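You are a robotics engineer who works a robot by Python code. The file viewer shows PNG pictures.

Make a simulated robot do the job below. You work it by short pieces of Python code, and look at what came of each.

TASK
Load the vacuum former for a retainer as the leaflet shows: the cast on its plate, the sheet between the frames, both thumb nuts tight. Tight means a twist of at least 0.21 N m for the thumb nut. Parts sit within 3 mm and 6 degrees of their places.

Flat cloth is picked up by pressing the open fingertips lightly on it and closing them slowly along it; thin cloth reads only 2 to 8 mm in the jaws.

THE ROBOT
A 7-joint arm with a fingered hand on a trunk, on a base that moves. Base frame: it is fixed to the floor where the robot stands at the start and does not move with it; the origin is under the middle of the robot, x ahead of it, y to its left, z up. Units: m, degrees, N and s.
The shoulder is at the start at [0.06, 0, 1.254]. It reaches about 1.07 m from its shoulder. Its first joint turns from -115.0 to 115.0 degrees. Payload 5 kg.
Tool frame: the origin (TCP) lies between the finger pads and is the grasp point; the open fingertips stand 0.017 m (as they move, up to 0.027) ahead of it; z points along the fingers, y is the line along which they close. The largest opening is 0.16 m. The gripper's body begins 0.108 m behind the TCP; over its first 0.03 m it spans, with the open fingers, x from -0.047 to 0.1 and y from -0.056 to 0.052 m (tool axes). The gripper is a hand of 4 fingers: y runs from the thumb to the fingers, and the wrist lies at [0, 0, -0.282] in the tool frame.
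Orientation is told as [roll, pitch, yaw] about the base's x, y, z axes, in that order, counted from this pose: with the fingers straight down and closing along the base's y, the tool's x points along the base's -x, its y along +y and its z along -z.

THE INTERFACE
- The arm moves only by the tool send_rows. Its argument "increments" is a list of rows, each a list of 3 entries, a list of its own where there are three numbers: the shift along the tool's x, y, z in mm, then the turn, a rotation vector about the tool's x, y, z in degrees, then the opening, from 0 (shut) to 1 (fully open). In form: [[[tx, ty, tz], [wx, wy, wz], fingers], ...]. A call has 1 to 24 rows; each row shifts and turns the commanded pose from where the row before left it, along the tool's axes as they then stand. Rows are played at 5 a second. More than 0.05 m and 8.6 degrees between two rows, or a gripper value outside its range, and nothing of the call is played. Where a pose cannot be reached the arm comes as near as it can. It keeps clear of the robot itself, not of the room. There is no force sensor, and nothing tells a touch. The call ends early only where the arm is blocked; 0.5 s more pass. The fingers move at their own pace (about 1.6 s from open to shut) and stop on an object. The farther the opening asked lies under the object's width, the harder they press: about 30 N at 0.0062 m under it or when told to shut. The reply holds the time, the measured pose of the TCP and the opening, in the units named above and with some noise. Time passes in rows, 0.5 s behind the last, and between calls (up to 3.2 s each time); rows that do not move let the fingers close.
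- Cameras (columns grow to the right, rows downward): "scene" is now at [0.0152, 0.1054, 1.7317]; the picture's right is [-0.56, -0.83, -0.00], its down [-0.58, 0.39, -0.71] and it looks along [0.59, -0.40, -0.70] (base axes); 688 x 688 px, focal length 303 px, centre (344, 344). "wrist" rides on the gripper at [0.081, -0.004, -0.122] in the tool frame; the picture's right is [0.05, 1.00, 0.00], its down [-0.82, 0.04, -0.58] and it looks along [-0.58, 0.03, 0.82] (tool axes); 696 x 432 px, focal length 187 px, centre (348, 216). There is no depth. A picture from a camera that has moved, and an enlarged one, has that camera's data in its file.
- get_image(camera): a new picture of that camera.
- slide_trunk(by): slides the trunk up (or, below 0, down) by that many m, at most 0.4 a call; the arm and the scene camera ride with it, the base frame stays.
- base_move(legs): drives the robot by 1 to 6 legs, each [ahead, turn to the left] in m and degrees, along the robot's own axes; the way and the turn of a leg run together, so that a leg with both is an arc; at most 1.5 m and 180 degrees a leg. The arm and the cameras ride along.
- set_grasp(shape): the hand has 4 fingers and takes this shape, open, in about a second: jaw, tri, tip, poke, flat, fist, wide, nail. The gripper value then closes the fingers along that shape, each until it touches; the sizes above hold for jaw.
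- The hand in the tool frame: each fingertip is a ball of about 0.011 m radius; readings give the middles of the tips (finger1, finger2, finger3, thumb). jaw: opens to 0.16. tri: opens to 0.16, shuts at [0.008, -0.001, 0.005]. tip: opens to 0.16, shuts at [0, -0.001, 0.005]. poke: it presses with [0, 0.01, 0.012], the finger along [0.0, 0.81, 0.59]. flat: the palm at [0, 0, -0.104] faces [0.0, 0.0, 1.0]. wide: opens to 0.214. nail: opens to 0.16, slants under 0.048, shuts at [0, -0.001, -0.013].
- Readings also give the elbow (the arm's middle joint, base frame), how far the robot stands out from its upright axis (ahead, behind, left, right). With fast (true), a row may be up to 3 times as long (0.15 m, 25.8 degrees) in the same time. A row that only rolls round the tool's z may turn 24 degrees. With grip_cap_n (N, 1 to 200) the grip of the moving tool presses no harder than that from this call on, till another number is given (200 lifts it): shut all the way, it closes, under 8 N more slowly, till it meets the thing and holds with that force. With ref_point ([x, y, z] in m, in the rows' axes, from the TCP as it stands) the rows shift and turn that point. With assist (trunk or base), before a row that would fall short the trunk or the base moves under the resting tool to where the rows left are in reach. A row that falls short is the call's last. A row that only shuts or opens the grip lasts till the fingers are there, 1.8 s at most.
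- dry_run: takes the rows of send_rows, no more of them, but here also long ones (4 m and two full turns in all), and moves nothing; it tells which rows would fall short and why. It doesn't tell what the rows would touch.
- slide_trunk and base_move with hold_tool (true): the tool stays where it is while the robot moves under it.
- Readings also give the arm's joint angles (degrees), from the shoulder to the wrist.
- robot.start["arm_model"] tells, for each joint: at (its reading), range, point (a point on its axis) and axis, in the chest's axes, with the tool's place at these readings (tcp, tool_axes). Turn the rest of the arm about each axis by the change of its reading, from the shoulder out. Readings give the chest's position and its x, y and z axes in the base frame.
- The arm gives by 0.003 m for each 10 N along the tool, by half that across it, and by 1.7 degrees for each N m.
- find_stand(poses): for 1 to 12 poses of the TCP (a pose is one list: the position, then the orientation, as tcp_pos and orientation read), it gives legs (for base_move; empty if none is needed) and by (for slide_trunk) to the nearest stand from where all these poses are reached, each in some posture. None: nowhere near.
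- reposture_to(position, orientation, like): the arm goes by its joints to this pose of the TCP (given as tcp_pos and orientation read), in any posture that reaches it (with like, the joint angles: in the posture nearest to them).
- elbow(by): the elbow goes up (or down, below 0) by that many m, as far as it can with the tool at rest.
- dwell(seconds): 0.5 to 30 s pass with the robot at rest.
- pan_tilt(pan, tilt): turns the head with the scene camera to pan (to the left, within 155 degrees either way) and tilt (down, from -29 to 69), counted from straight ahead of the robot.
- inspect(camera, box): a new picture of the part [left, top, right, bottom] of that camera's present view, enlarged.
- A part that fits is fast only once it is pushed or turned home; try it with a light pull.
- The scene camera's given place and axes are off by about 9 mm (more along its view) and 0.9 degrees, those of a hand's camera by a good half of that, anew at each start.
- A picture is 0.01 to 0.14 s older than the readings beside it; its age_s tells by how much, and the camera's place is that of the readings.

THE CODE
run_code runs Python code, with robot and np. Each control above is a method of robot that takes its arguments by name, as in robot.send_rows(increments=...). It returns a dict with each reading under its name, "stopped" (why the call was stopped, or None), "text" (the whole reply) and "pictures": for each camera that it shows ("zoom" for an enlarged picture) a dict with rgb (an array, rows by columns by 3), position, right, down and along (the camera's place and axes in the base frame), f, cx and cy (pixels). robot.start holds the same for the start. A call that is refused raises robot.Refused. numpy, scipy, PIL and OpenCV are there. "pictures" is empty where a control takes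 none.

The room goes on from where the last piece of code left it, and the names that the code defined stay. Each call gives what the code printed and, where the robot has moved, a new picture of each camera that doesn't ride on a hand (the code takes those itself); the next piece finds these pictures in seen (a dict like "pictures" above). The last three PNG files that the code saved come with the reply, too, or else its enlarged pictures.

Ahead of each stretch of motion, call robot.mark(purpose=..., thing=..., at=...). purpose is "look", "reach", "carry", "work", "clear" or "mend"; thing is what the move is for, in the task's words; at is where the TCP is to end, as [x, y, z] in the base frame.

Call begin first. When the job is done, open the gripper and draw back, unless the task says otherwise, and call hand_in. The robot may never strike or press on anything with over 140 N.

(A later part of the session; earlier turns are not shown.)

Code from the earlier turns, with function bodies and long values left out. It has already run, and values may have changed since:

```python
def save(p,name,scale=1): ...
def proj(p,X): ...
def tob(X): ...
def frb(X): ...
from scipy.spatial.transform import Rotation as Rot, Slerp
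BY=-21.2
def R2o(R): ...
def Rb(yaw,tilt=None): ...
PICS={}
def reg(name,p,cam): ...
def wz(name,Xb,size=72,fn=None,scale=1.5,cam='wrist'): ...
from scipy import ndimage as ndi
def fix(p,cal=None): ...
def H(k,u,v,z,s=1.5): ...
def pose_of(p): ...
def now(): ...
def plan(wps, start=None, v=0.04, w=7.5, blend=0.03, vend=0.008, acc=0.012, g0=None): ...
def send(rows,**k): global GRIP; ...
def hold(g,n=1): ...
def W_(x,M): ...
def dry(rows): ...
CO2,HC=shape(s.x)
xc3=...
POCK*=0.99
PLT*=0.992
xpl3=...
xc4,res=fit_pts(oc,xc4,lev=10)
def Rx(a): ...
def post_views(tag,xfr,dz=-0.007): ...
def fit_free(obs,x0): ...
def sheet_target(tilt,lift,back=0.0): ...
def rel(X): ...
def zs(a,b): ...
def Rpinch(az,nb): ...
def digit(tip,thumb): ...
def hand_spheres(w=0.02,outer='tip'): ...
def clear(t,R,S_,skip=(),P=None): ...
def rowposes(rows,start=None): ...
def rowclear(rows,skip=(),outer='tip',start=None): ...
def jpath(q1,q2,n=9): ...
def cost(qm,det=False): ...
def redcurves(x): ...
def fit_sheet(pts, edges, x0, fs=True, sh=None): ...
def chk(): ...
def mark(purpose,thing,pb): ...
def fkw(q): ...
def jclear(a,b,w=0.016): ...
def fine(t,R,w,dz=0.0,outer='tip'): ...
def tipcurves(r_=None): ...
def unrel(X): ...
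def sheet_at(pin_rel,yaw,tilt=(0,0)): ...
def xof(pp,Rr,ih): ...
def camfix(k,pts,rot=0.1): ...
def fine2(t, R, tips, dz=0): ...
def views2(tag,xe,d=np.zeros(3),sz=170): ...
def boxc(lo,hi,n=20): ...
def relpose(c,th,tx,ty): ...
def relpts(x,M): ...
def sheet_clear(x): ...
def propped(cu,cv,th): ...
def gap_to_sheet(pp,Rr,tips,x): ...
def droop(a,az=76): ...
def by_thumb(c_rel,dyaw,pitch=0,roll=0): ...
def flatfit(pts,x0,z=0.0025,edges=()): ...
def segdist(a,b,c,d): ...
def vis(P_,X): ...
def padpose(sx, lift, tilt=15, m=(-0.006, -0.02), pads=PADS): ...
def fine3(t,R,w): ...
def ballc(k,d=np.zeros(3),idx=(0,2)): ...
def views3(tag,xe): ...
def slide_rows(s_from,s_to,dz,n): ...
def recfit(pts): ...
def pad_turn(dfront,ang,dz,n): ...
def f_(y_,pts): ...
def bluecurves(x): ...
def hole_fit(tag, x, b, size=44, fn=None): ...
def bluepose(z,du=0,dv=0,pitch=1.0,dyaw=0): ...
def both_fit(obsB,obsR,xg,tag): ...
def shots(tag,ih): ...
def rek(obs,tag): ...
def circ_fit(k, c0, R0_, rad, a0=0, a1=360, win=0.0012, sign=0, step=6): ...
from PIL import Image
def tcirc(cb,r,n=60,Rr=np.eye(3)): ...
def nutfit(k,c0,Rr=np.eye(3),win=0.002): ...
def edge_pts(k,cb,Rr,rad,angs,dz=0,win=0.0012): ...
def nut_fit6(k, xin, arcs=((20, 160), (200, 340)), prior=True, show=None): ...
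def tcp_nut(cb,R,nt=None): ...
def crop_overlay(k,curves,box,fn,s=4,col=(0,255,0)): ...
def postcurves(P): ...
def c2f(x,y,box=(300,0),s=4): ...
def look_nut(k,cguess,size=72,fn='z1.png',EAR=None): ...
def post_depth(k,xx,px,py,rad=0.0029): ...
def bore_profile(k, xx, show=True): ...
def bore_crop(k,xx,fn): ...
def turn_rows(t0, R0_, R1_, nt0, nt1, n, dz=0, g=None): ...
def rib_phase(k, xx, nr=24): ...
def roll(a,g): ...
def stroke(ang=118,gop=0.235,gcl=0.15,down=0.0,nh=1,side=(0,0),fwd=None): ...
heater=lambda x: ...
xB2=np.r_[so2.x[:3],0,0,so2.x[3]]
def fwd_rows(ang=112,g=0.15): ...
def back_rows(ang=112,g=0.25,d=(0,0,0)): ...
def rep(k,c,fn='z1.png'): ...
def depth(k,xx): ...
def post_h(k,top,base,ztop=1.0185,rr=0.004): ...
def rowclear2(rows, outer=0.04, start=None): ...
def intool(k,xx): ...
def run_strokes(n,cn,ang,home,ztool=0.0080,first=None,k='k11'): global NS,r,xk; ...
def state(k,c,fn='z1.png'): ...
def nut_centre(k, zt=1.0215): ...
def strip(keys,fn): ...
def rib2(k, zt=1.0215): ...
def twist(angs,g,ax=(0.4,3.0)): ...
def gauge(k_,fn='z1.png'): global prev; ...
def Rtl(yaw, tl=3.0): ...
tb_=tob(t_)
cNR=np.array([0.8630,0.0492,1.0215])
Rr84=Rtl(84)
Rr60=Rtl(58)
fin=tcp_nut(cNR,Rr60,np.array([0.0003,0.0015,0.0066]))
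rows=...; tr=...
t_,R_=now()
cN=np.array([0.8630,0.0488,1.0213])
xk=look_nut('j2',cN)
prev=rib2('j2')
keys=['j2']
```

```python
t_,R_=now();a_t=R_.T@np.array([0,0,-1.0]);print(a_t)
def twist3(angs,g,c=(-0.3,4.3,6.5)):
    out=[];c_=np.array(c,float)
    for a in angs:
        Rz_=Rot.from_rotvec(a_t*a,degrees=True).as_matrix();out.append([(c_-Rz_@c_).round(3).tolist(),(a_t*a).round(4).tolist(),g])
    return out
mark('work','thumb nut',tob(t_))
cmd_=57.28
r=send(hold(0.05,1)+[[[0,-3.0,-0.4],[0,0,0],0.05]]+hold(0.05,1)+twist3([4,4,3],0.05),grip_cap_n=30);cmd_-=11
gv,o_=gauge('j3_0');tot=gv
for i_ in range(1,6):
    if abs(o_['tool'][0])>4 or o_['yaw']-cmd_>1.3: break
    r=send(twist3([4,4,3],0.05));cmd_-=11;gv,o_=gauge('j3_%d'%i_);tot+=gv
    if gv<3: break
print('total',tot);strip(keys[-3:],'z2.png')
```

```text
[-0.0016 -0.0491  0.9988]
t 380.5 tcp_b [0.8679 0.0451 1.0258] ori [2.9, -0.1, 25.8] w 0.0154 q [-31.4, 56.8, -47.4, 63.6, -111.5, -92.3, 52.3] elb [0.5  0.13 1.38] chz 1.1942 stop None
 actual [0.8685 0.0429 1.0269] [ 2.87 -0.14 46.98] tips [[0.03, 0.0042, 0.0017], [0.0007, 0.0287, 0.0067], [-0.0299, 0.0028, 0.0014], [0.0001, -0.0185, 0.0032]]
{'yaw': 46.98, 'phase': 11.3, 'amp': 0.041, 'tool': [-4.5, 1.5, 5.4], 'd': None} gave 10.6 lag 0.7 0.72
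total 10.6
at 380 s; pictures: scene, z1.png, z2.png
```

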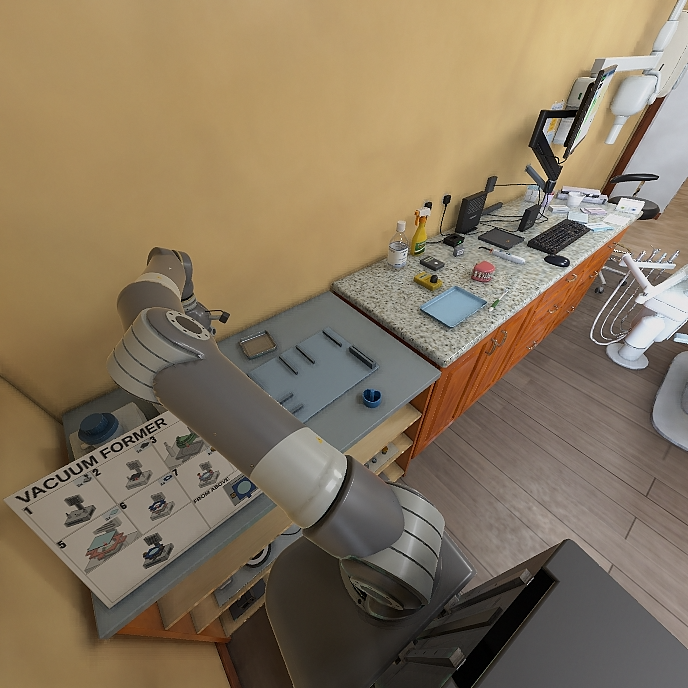

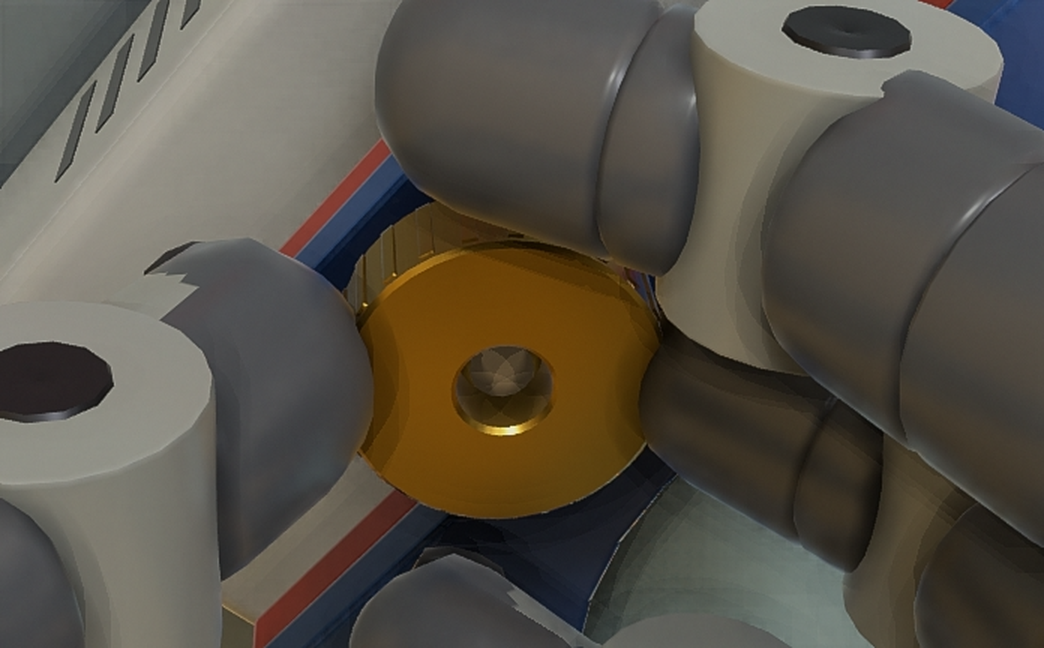

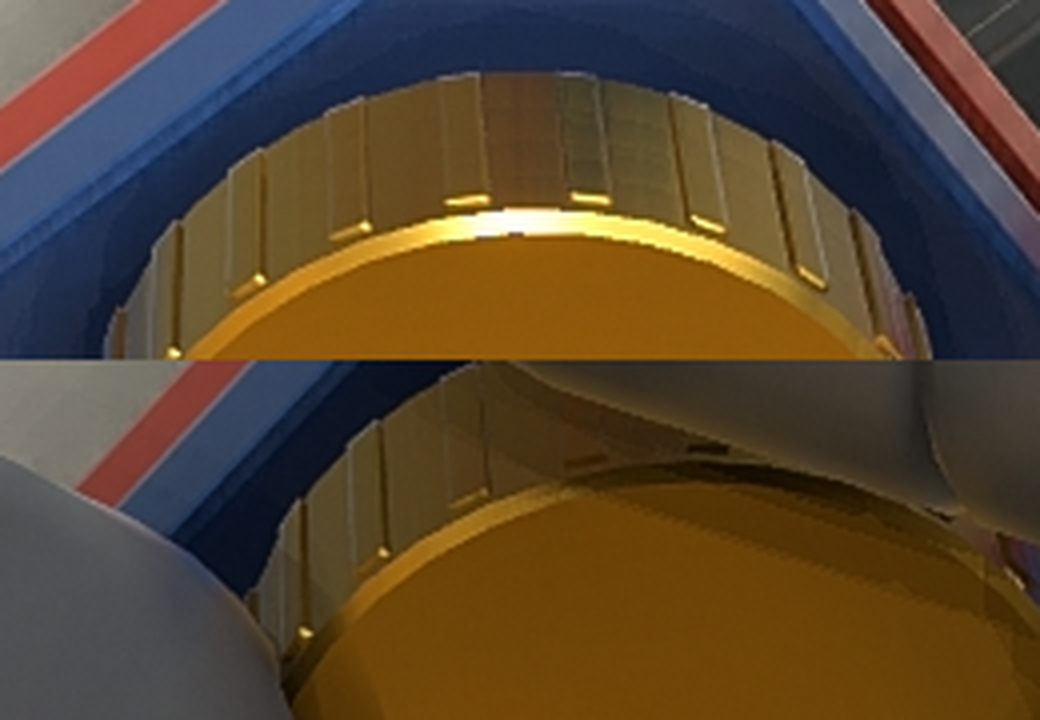

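```python
def nut_centre(k,zt=1.0215):
    im=ndi.gaussian_filter(np.asarray(PICS[k]['rgb']).astype(float),(0.7,0.7,0));m=(im[...,0]>70)&(im[...,2]<0.2*im[...,0])&(im[...,1]>0.45*im[...,0])&(im[...,1]<0.72*im[...,0])
    m=ndi.binary_opening(m,iterations=2);lab,n=ndi.label(m);big=lab==(np.bincount(lab.ravel())[1:].argmax()+1);hole=ndi.binary_fill_holes(big)&~big
    lab,n=ndi.label(hole);hh=lab==(np.bincount(lab.ravel())[1:].argmax()+1);cy,cx=ndi.center_of_mass(hh);return (cx+.5)*1.5,(cy+.5)*1.5-1
def rib2(k,zt=1.0215):
    q_=fix(PICS[k]);camb=tob(q_['position']);im=np.asarray(q_['rgb']).astype(float).sum(2);c=H(k,*nut_centre(k),zt)
    azc=np.degrees(np.arctan2(camb[1]-c[1],camb[0]-c[0]));tt_,RR_=pose_of(PICS[k]);out=[]
    an=azc+np.arange(5,55,0.25);prs=[]
    for dz in np.arange(-0.0075,-0.0035,0.0004):
        uv=proj(q_,frb(c+np.c_[0.0152*np.cos(np.radians(an)),0.0152*np.sin(np.radians(an)),np.full(len(an),dz)]));prs.append(ndi.map_coordinates(im,[uv[:,1]-.5,uv[:,0]-.5],order=1))
    pr=np.mean(prs,0);pr=pr/ndi.gaussian_filter1d(pr,8)-1;pr=np.minimum(pr,0)   # dark flank of each rib
    zf=(-pr*np.hanning(len(pr))*np.exp(1j*np.radians(an)*24)).sum()/len(pr)
    return dict(yaw=round(float(R2o(RR_)[2]-BY),2),phase=round(float(np.degrees(np.angle(zf))/24%15),1),amp=round(float(abs(zf)),4),tool=(RR_.T@(frb(c)-tt_)*1e3).round(1).tolist(),px=np.round(nut_centre(k)).tolist())
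for k_ in('k17','k18_0','k18_1','k18_2','k18_3','j2','j3_0'): print(k_,rib2(k_))
prev=rib2('j3_0');tot=7
for i_ in range(1,4):
    r=send(twist3([4,4,3],0.05));cmd_-=11;gv,o_=gauge('j3_%d'%i_);tot+=gv
    if gv<3 or abs(o_['tool'][0])>4 or o_['yaw']-cmd_>1.3: break
print('total',tot);strip(keys[-4:],'z2.png')
```

```text
k17 {'yaw': 27.11, 'phase': 14.9, 'amp': 0.0025, 'tool': [0.3, 1.2, 5.5], 'px': [509.0, 401.0]}
k18_0 {'yaw': 16.72, 'phase': 9.1, 'amp': 0.0039, 'tool': [0.2, 5.6, 5.1], 'px': [522.0, 389.0]}
k18_1 {'yaw': 5.7, 'phase': 1.2, 'amp': 0.0014, 'tool': [2.0, 5.5, 3.0], 'px': [513.0, 384.0]}
k18_2 {'yaw': -5.48, 'phase': 13.4, 'amp': 0.0037, 'tool': [2.4, 5.5, 3.6], 'px': [513.0, 377.0]}
k18_3 {'yaw': -16.35, 'phase': 9.0, 'amp': 0.0037, 'tool': [1.8, 6.1, 6.0], 'px': [510.0, 395.0]}
j2 {'yaw': 57.28, 'phase': 4.3, 'amp': 0.0062, 'tool': [-1.0, 1.1, 6.2], 'px': [506.0, 400.0]}
j3_0 {'yaw': 46.98, 'phase': 14.1, 'amp': 0.0085, 'tool': [-0.1, 6.5, 5.7], 'px': [504.0, 388.0]}
t 381.4 tcp_b [0.8668 0.0419 1.0277] ori [3.2, 0.0, 14.6] w 0.0151 q [-31.6, 56.9, -48.1, 64.0, -110.3, -92.5, 62.9] elb [0.5  0.13 1.39] chz 1.1942 stop None
 actual [0.8688 0.0416 1.0266] [ 3.21  0.17 35.71] tips [[0.03, 0.0042, 0.0017], [0.0004, 0.0289, 0.0077], [-0.0299, 0.0028, 0.0014], [0.0, -0.0166, 0.0031]]
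{'yaw': 35.71, 'phase': 4.7, 'amp': 0.0092, 'tool': [0.0, 7.0, 5.5], 'px': [500.0, 398.0]} gave 9.4 lag 0.43 0.52
t 382.3 tcp_b [0.866  0.0421 1.0275] ori [3.1, 0.2, 3.6] w 0.0145 q [-32.3, 56.8, -49.3, 65.0, -109.6, -91.9, 72.9] elb [0.5  0.13 1.38] chz 1.1942 stop None
 actual [0.8664 0.0424 1.0278] [ 2.96  0.33 24.7 ] tips [[0.03, 0.0042, 0.0017], [0.0004, 0.0289, 0.0077], [-0.0299, 0.0028, 0.0014], [0.0, -0.0166, 0.0031]]
{'yaw': 24.7, 'phase': 10.5, 'amp': 0.0078, 'tool': [-0.8, 7.2, 6.7], 'px': [519.0, 407.0]} gave 9.2 lag 0.42 0.52
t 383.2 tcp_b [0.8646 0.0409 1.0262] ori [3.2, 0.1, -7.3] w 0.0141 q [-33.0, 56.5, -50.3, 66.4, -108.6, -91.1, 82.2] elb [0.5  0.14 1.39] chz 1.1942 stop None
 actual [0.8641 0.041  1.0269] [ 3.19  0.19 14.07] tips [[0.0301, 0.0033, 0.0009], [0.0004, 0.0289, 0.0077], [-0.0306, 0.0023, 0.0018], [0.0, -0.0166, 0.0031]]
{'yaw': 14.07, 'phase': 0.8, 'amp': 0.0063, 'tool': [0.2, 7.1, 5.8], 'px': [511.0, 385.0]} gave 9.7 lag 0.79 0.62
total 35.3
at 383 s; pictures: scene, z1.png, z2.png
```

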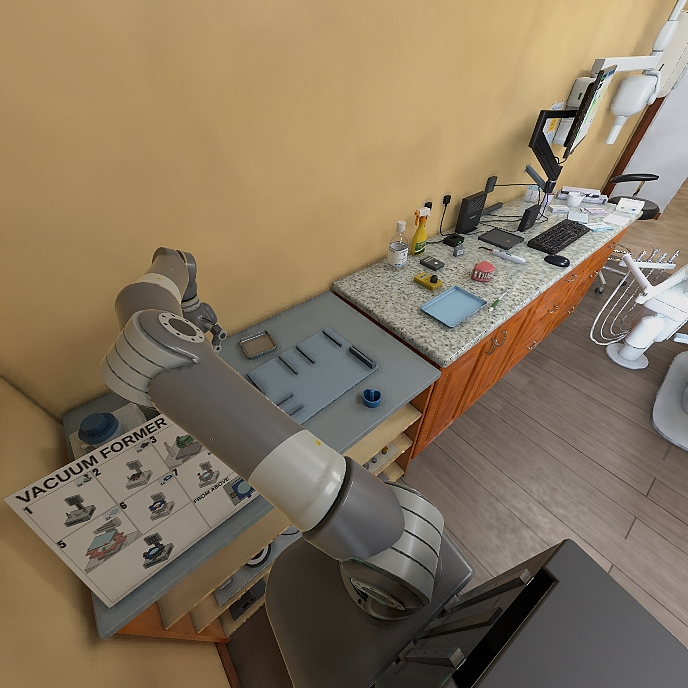

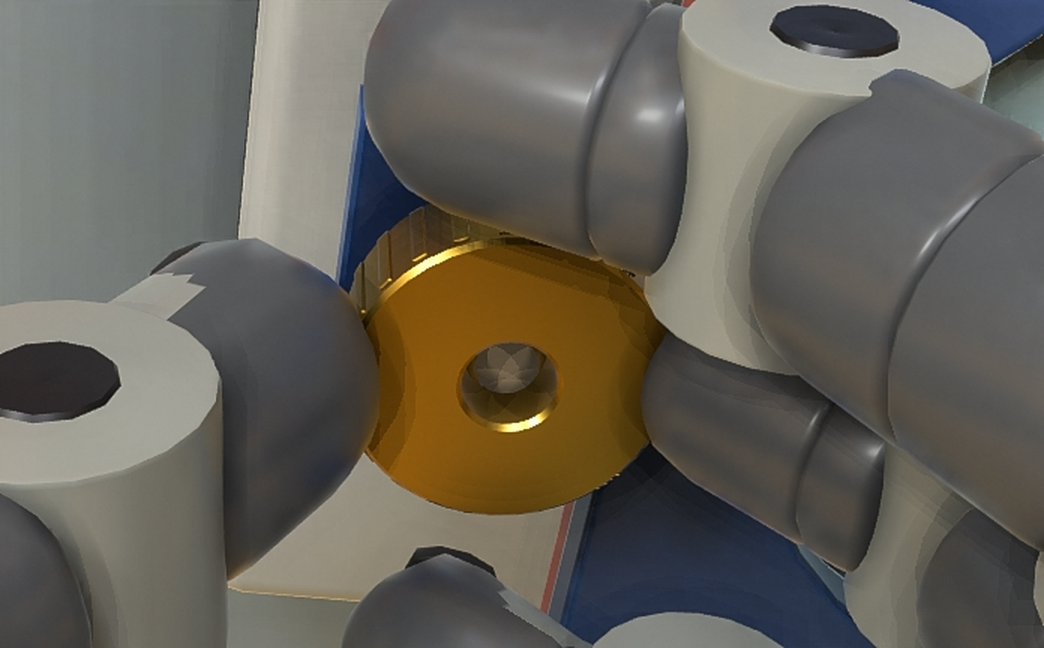

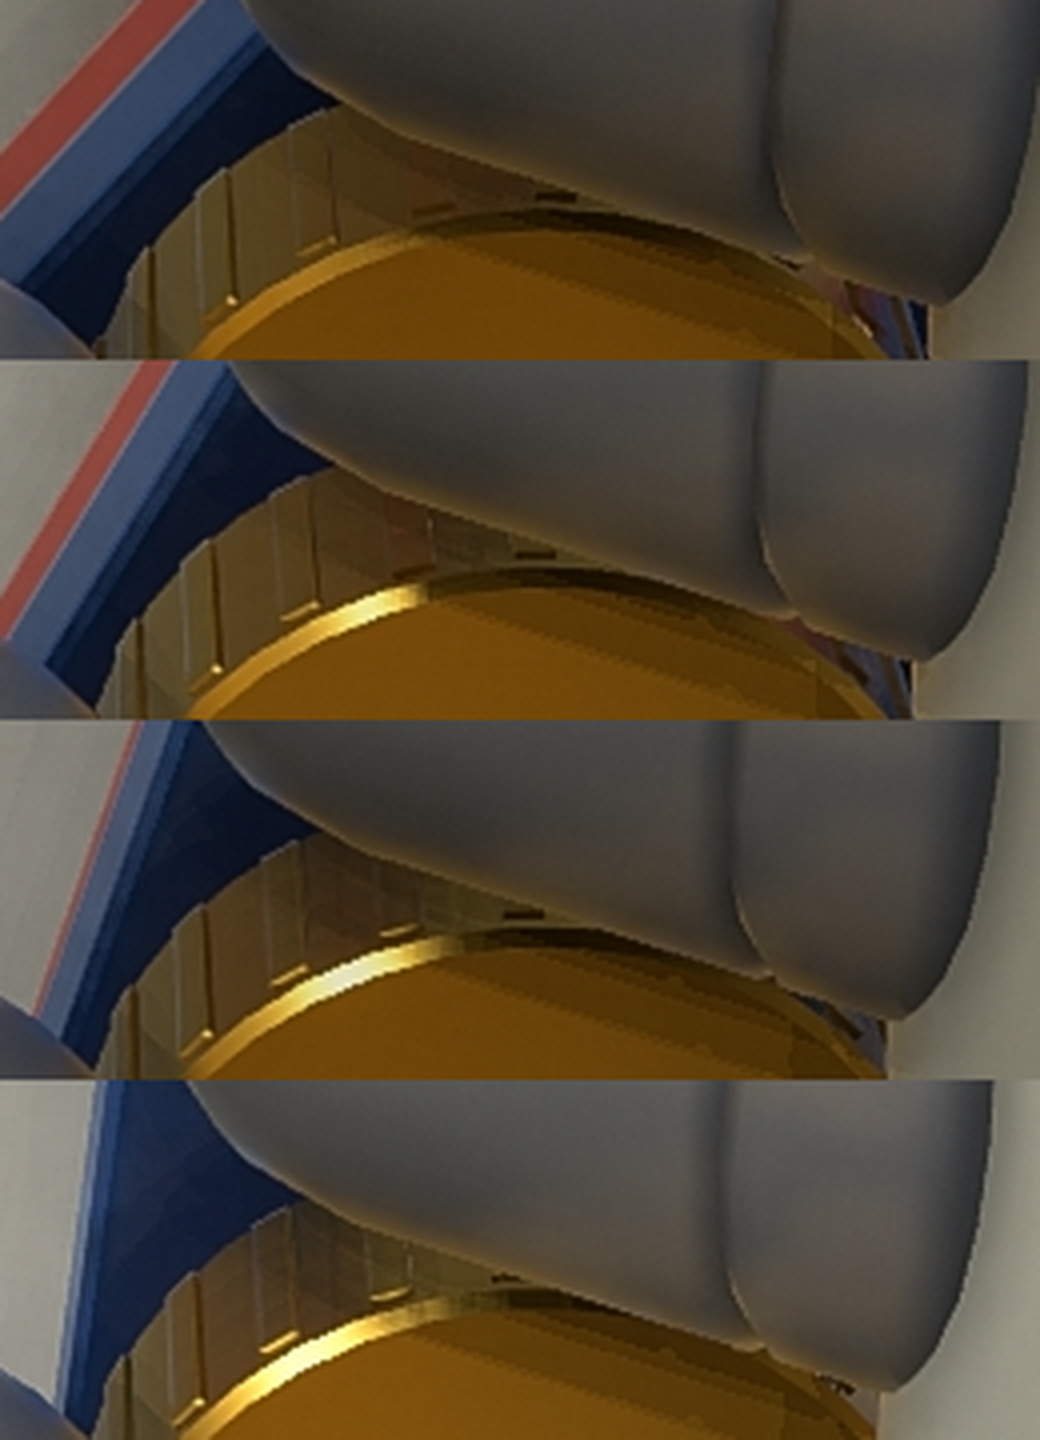

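```python
for i_ in range(4,7):
    r=send(twist3([4,4,3],0.05,c=(-0.3,5.0,6.5)));cmd_-=11;gv,o_=gauge('j3_%d'%i_);tot+=gv
    if gv<3.5 or abs(o_['tool'][0])>4 or o_['yaw']-cmd_>1.1: break
print('total',tot);strip(keys[-4:],'z2.png')
```

```text
t 384.1 tcp_b [0.8625 0.0413 1.0281] ori [3.1, 0.3, -18.0] w 0.0141 q [-33.8, 56.5, -51.3, 67.3, -108.0, -90.6, 92.3] elb [0.49 0.14 1.39] chz 1.1942 stop None
 actual [0.864  0.0405 1.0281] [3.   0.44 3.07] tips [[0.0301, 0.0033, 0.0009], [0.0004, 0.0289, 0.0077], [-0.0306, 0.0023, 0.0018], [0.0, -0.0166, 0.0031]]
{'yaw': 3.07, 'phase': 7.5, 'amp': 0.0023, 'tool': [-0.7, 7.2, 6.9], 'px': [511.0, 404.0]} gave 8.3 lag 0.79 0.92
t 385.1 tcp_b [0.8625 0.0416 1.0282] ori [2.9, 0.0, -29.0] w 0.0138 q [-34.9, 56.4, -52.6, 68.8, -107.3, -89.3, 101.8] elb [0.49 0.14 1.39] chz 1.1942 stop None
 actual [0.8643 0.0426 1.0289] [ 3.03  0.03 -7.77] tips [[0.0301, 0.0033, 0.0009], [0.0004, 0.0289, 0.0077], [-0.0306, 0.0023, 0.0018], [0.0007, -0.018, 0.003]]
{'yaw': -7.77, 'phase': 6.6, 'amp': 0.0027, 'tool': [0.2, 6.9, 7.8], 'px': [534.0, 410.0]} gave 0.9 lag 0.95 0.92
total 44.49999999999999
at 385 s; pictures: scene, z1.png, z2.png
```

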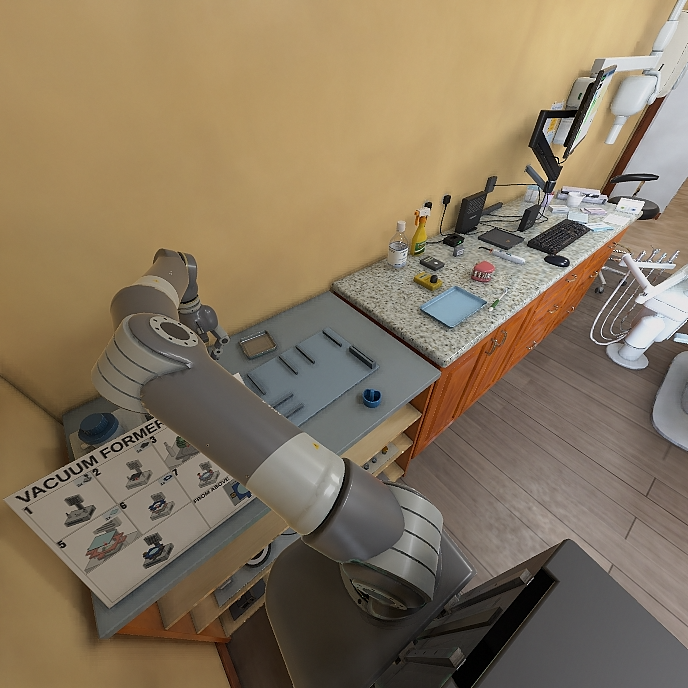

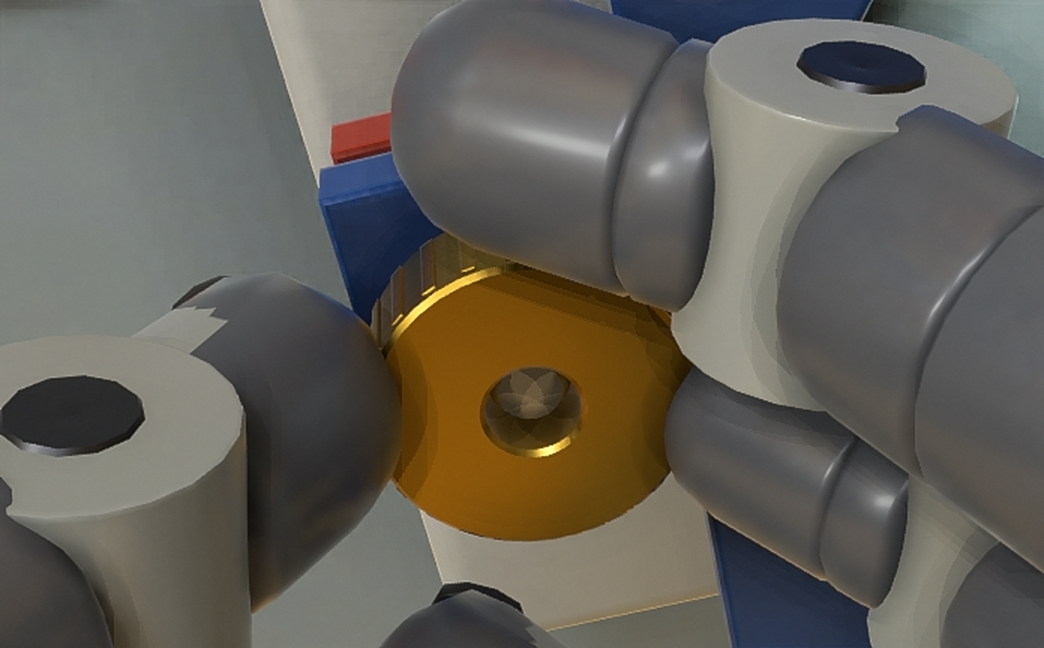

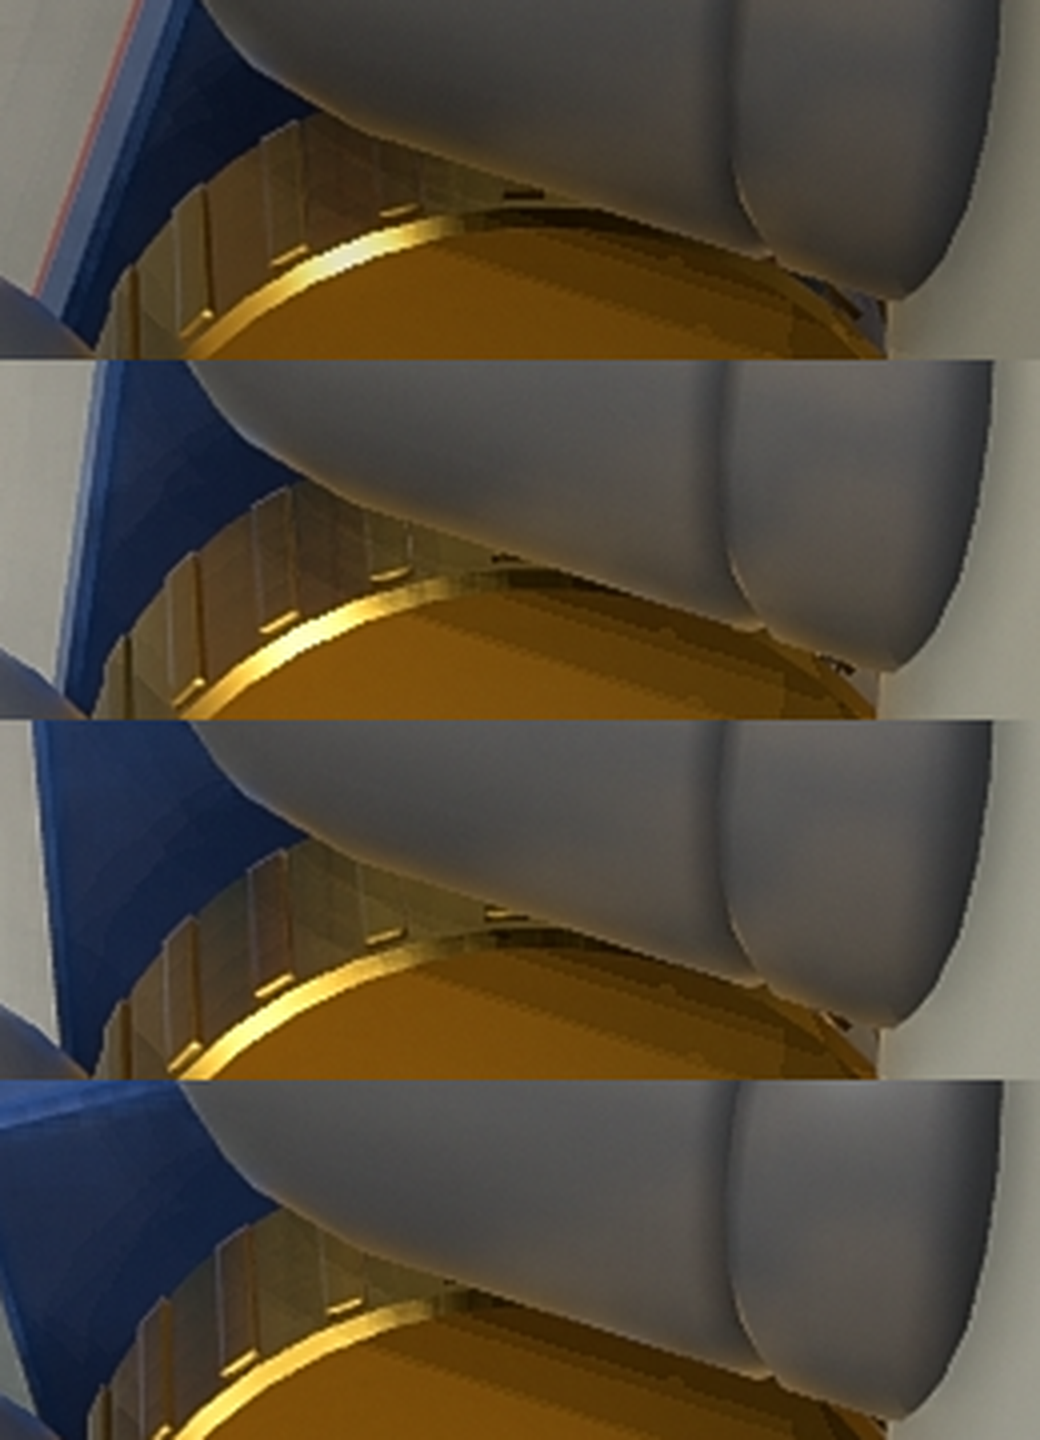

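```python
r=send(twist3([4,4,3],0.05,c=(-0.3,5.0,6.5)));cmd_-=11;gv,o_=gauge('j3_6')
strip(keys[-3:],'z2.png');print(cmd_)
```

```text
t 386.0 tcp_b [0.8622 0.0414 1.0275] ori [2.9, 0.1, -40.6] w 0.0139 q [-35.8, 56.4, -53.8, 69.6, -106.7, -88.8, 112.6] elb [0.49 0.15 1.39] chz 1.1942 stop None
 actual [0.8616 0.0414 1.0278] [  2.87   0.12 -19.38] tips [[0.0298, 0.0049, -0.0002], [0.0, 0.0296, 0.0074], [-0.03, 0.003, 0.0005], [0.0007, -0.018, 0.003]]
{'yaw': -19.38, 'phase': 2.9, 'amp': 0.001, 'tool': [1.7, 6.8, 6.6], 'px': [518.0, 384.0]} gave 3.7 lag 0.34 0.32
-19.72
at 386 s; pictures: scene, z1.png, z2.png
```

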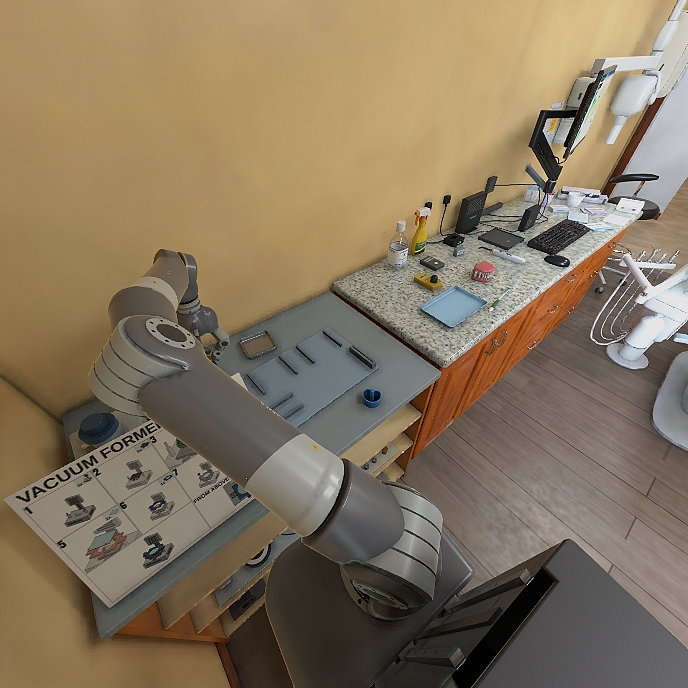

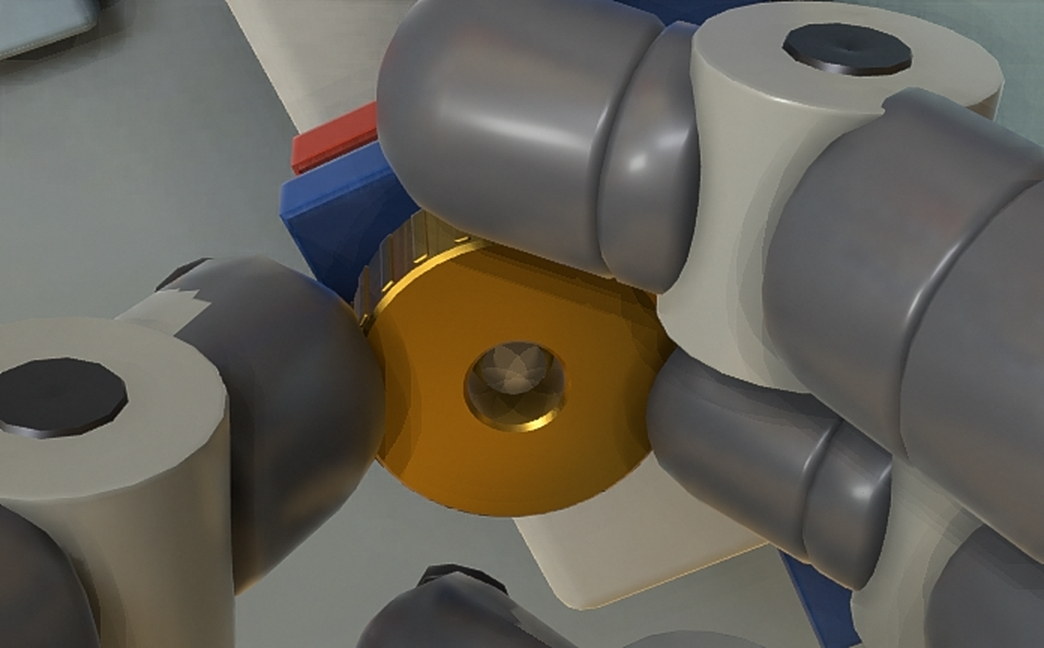

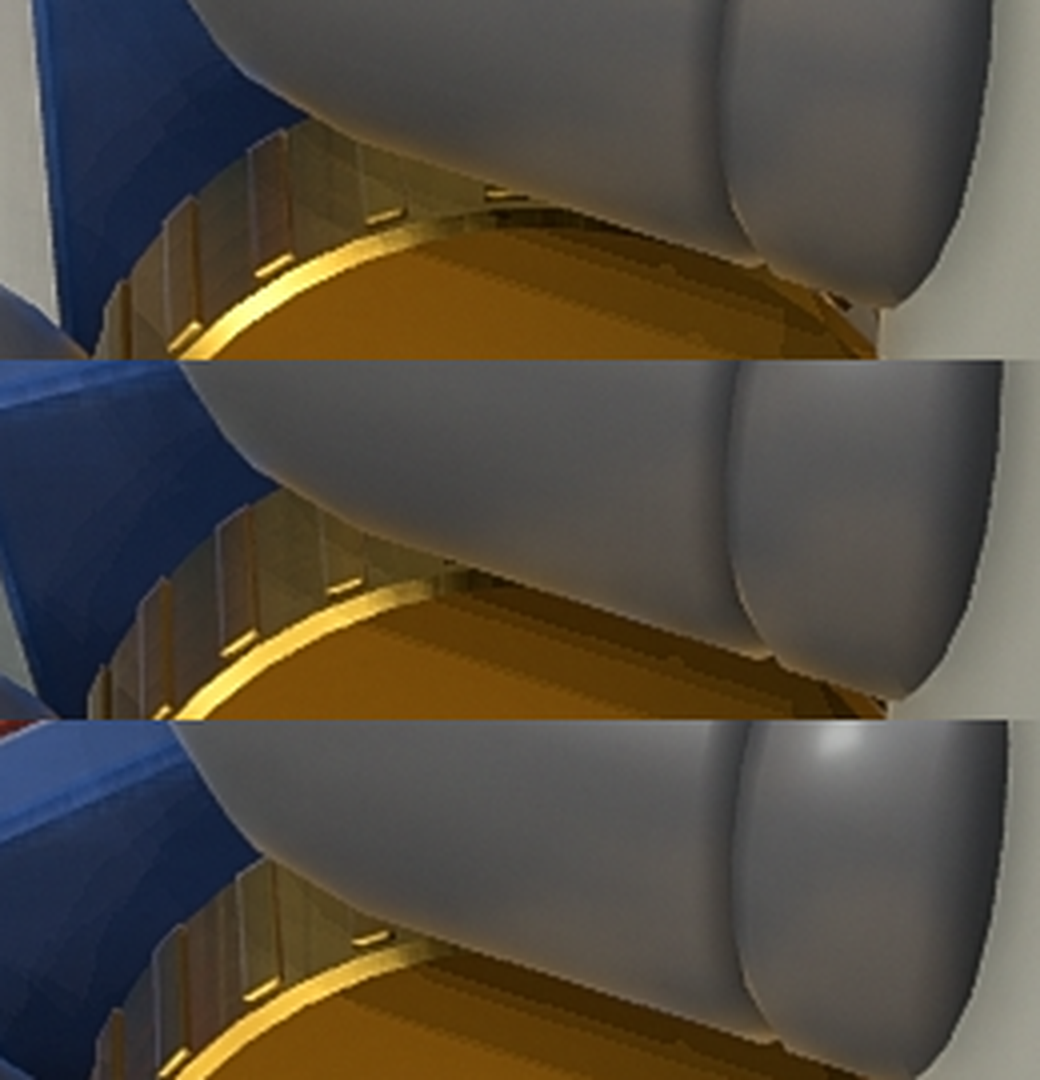

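```python
t_,R_=now();tb_=tob(t_);endp=np.array([0.80,-0.14,1.005])
rows,tr=plan([(tb_+[0,0,0.028],Rb(-17),0.30),(np.array([0.84,-0.02,1.06]),Rb(20),0.35),(np.array([0.81,-0.10,1.035]),Rb(55),0.75),(endp,Rb(80),1.0)],v=0.035,w=8.2,blend=0.015,vend=0.008,acc=0.011,g0=0.30)
print(len(rows),tr.round(3),rowclear2(rows));dry(rows)
mark('clear','thumb nut',endp)
r=send(hold(0.30,1)+rows+hold(1.0,1),grip_cap_n=200);t_,R_=now();print('miss',(tob(t_)-endp)*1e3,(R2o(R_)-[0,0,BY]).round(2))
wz('f1',tob(W_(xB2,[[0,0.0,-0.03]]))[0],size=110,fn='z1.png')
p_=robot.inspect(camera='scene',box=[120,315,235,430])['pictures']['zoom'];reg('f1s',p_,'s');save(p_,'z2.png',1.5)
p_=robot.get_image(camera='wrist')['pictures']['wrist'];reg('f0',p_,'w');save(p_,'z3.png',2)
```

```text
17 [[ 0.862  0.041  1.039]
 [ 0.861  0.039  1.054]
 [ 0.856  0.027  1.057]
 [ 0.852  0.013  1.058]
 [ 0.847 -0.     1.059]
 [ 0.842 -0.013  1.06 ]
 [ 0.836 -0.03   1.057]
 [ 0.829 -0.048  1.051]
 [ 0.823 -0.067  1.045]
 [ 0.816 -0.085  1.04 ]
 [ 0.81  -0.102  1.033]
 [ 0.807 -0.114  1.025]
 [ 0.804 -0.123  1.018]
 [ 0.803 -0.129  1.013]
 [ 0.801 -0.134  1.009]
 [ 0.801 -0.137  1.007]
 [ 0.8   -0.14   1.005]] {'heater': 0.013, 'column': 0.042, 'frames': 0.022, 'wall': 0.132, 'bluedev': 0.161, 'leaflet': 0.105}
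17 every row is in reach
fingertips at the last pose, as now bent (base frame): [[0.677, -0.441, 1.003], [0.671, -0.402, 0.997], [0.709, -0.39, 1.004], [0.711, -0.426, 1.001]]
t 391.3 tcp_b [ 0.7997 -0.1377  1.0046] ori [0.1, -0.3, 58.8] w 0.1598 q [-22.7, 50.2, -48.7, 81.9, -118.5, -77.8, -6.2] elb [0.49 0.07 1.42] chz 1.1942 stop None
 actual [ 0.8003 -0.1372  1.0063] [ 0.06 -0.21 79.85] tips [[0.0304, 0.0913, 0.0069], [-0.0008, 0.0902, 0.0062], [-0.0297, 0.0903, 0.0068], [-0.0004, -0.0922, 0.0033]]
miss [0.2547 2.786  1.2975] [ 0.06 -0.21 79.85]
at 391 s; pictures: scene, z1.png, z2.png, z3.png
```

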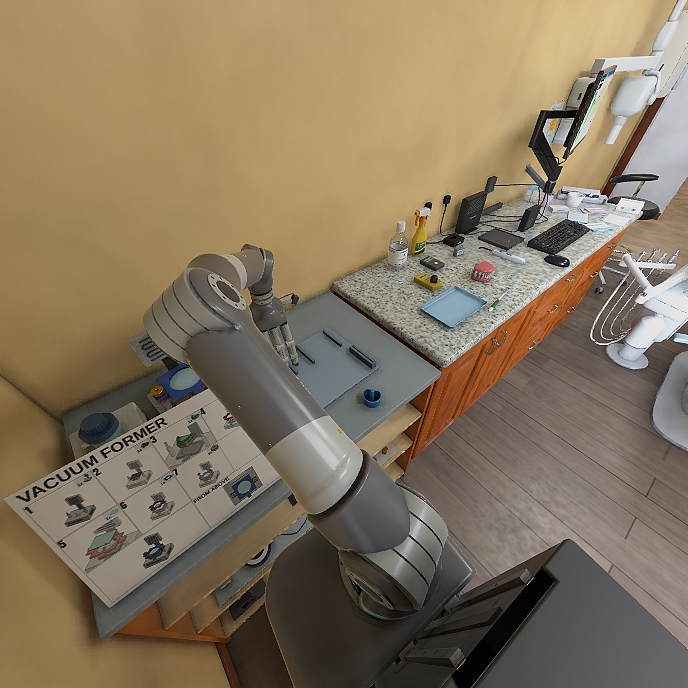

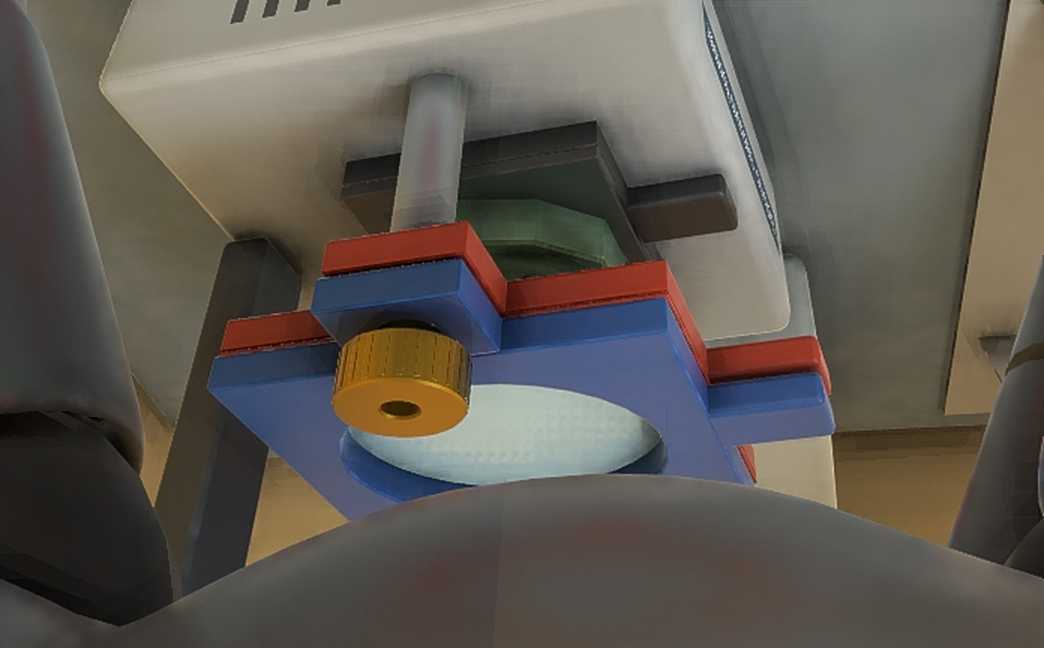

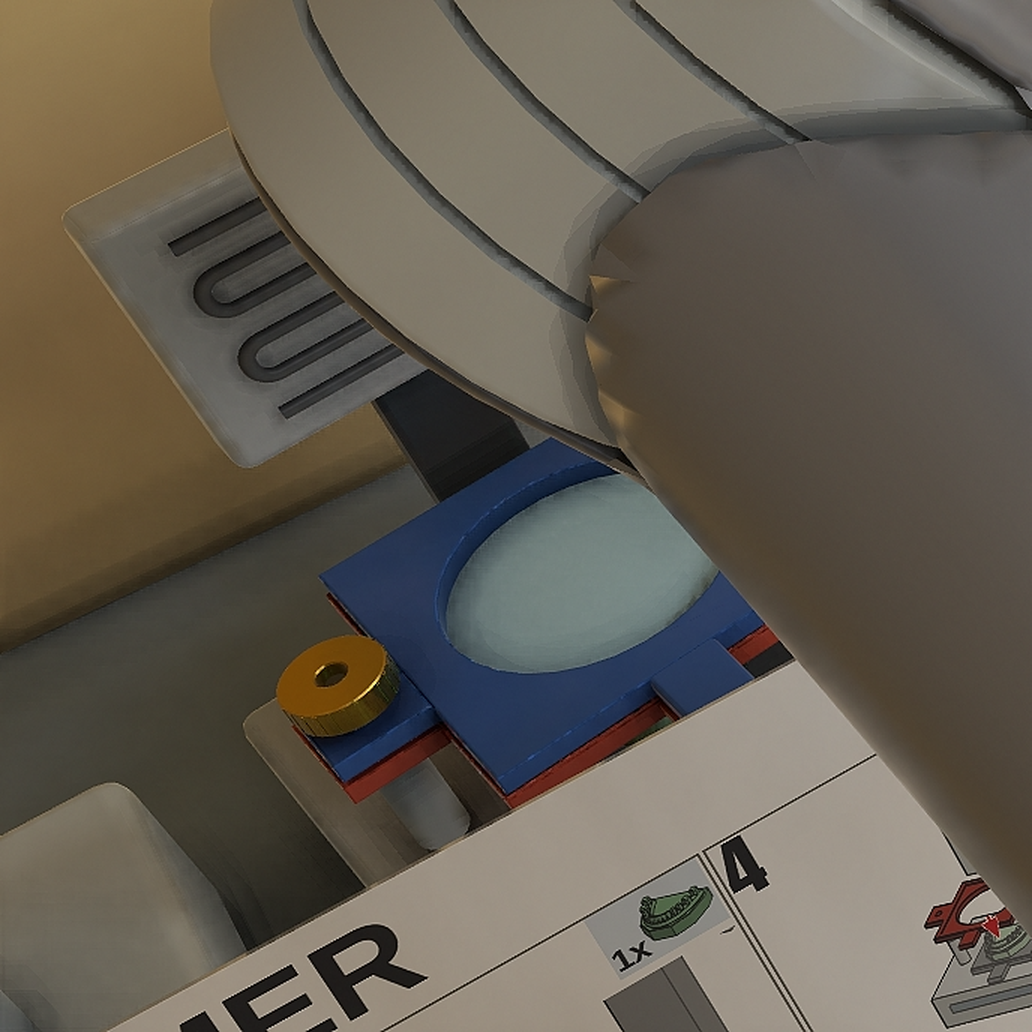

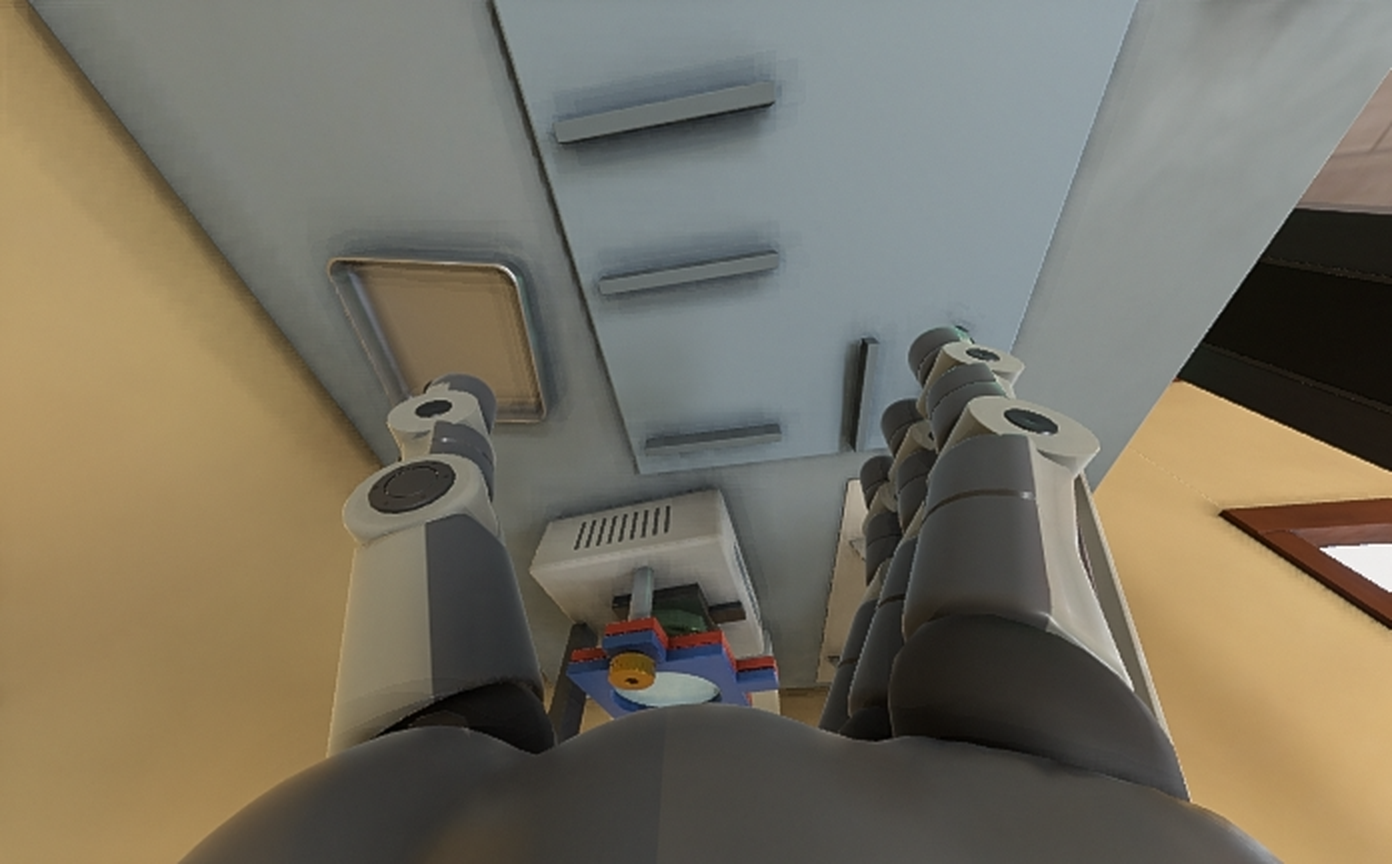

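```python
wz('f2',tob(W_(xB2,[[-0.01,-0.02,-0.05]]))[0],size=60)
im_=np.asarray(PICS['f2']['rgb']).astype(float);im_=(255*(im_/255)**0.65).clip(0,255).astype('uint8');Image.fromarray(im_[::-1,::-1]).resize((1392,864),Image.LANCZOS).save('z1.png')
print(xpl3,xc4,xc3,np.shape(POCK),np.shape(PLT)); print(POCK,PLT); print(CO2 if np.size(CO2)<80 else np.shape(CO2))
```

```text
[ 0.8832  0.1406  0.9421  0.0004  0.0044 -1.0839] [ 0.8832  0.1398  0.9521  0.4054 -0.132   0.5885] [ 0.8836  0.1412  0.9552 -0.2904 -2.3993 -0.8909] (8, 2) (4, 2)
[[ 0.0302  0.036 ]
 [ 0.0117  0.0379]
 [-0.0161  0.0309]
 [-0.0332  0.0137]
 [-0.0332 -0.0137]
 [-0.0161 -0.0309]
 [ 0.0117 -0.0379]
 [ 0.0302 -0.036 ]] [[ 0.0387  0.0466]
 [-0.0387  0.0466]
 [-0.0387 -0.0466]
 [ 0.0387 -0.0466]]
[[ 0.0277  0.0337]
 [ 0.0118  0.0358]
 [-0.0148  0.0287]
 [-0.0308  0.0128]
 [-0.0308 -0.0128]
 [-0.0148 -0.0287]
 [ 0.0118 -0.0358]
 [ 0.0277 -0.0337]]
at 391 s; pictures: z1.png
```

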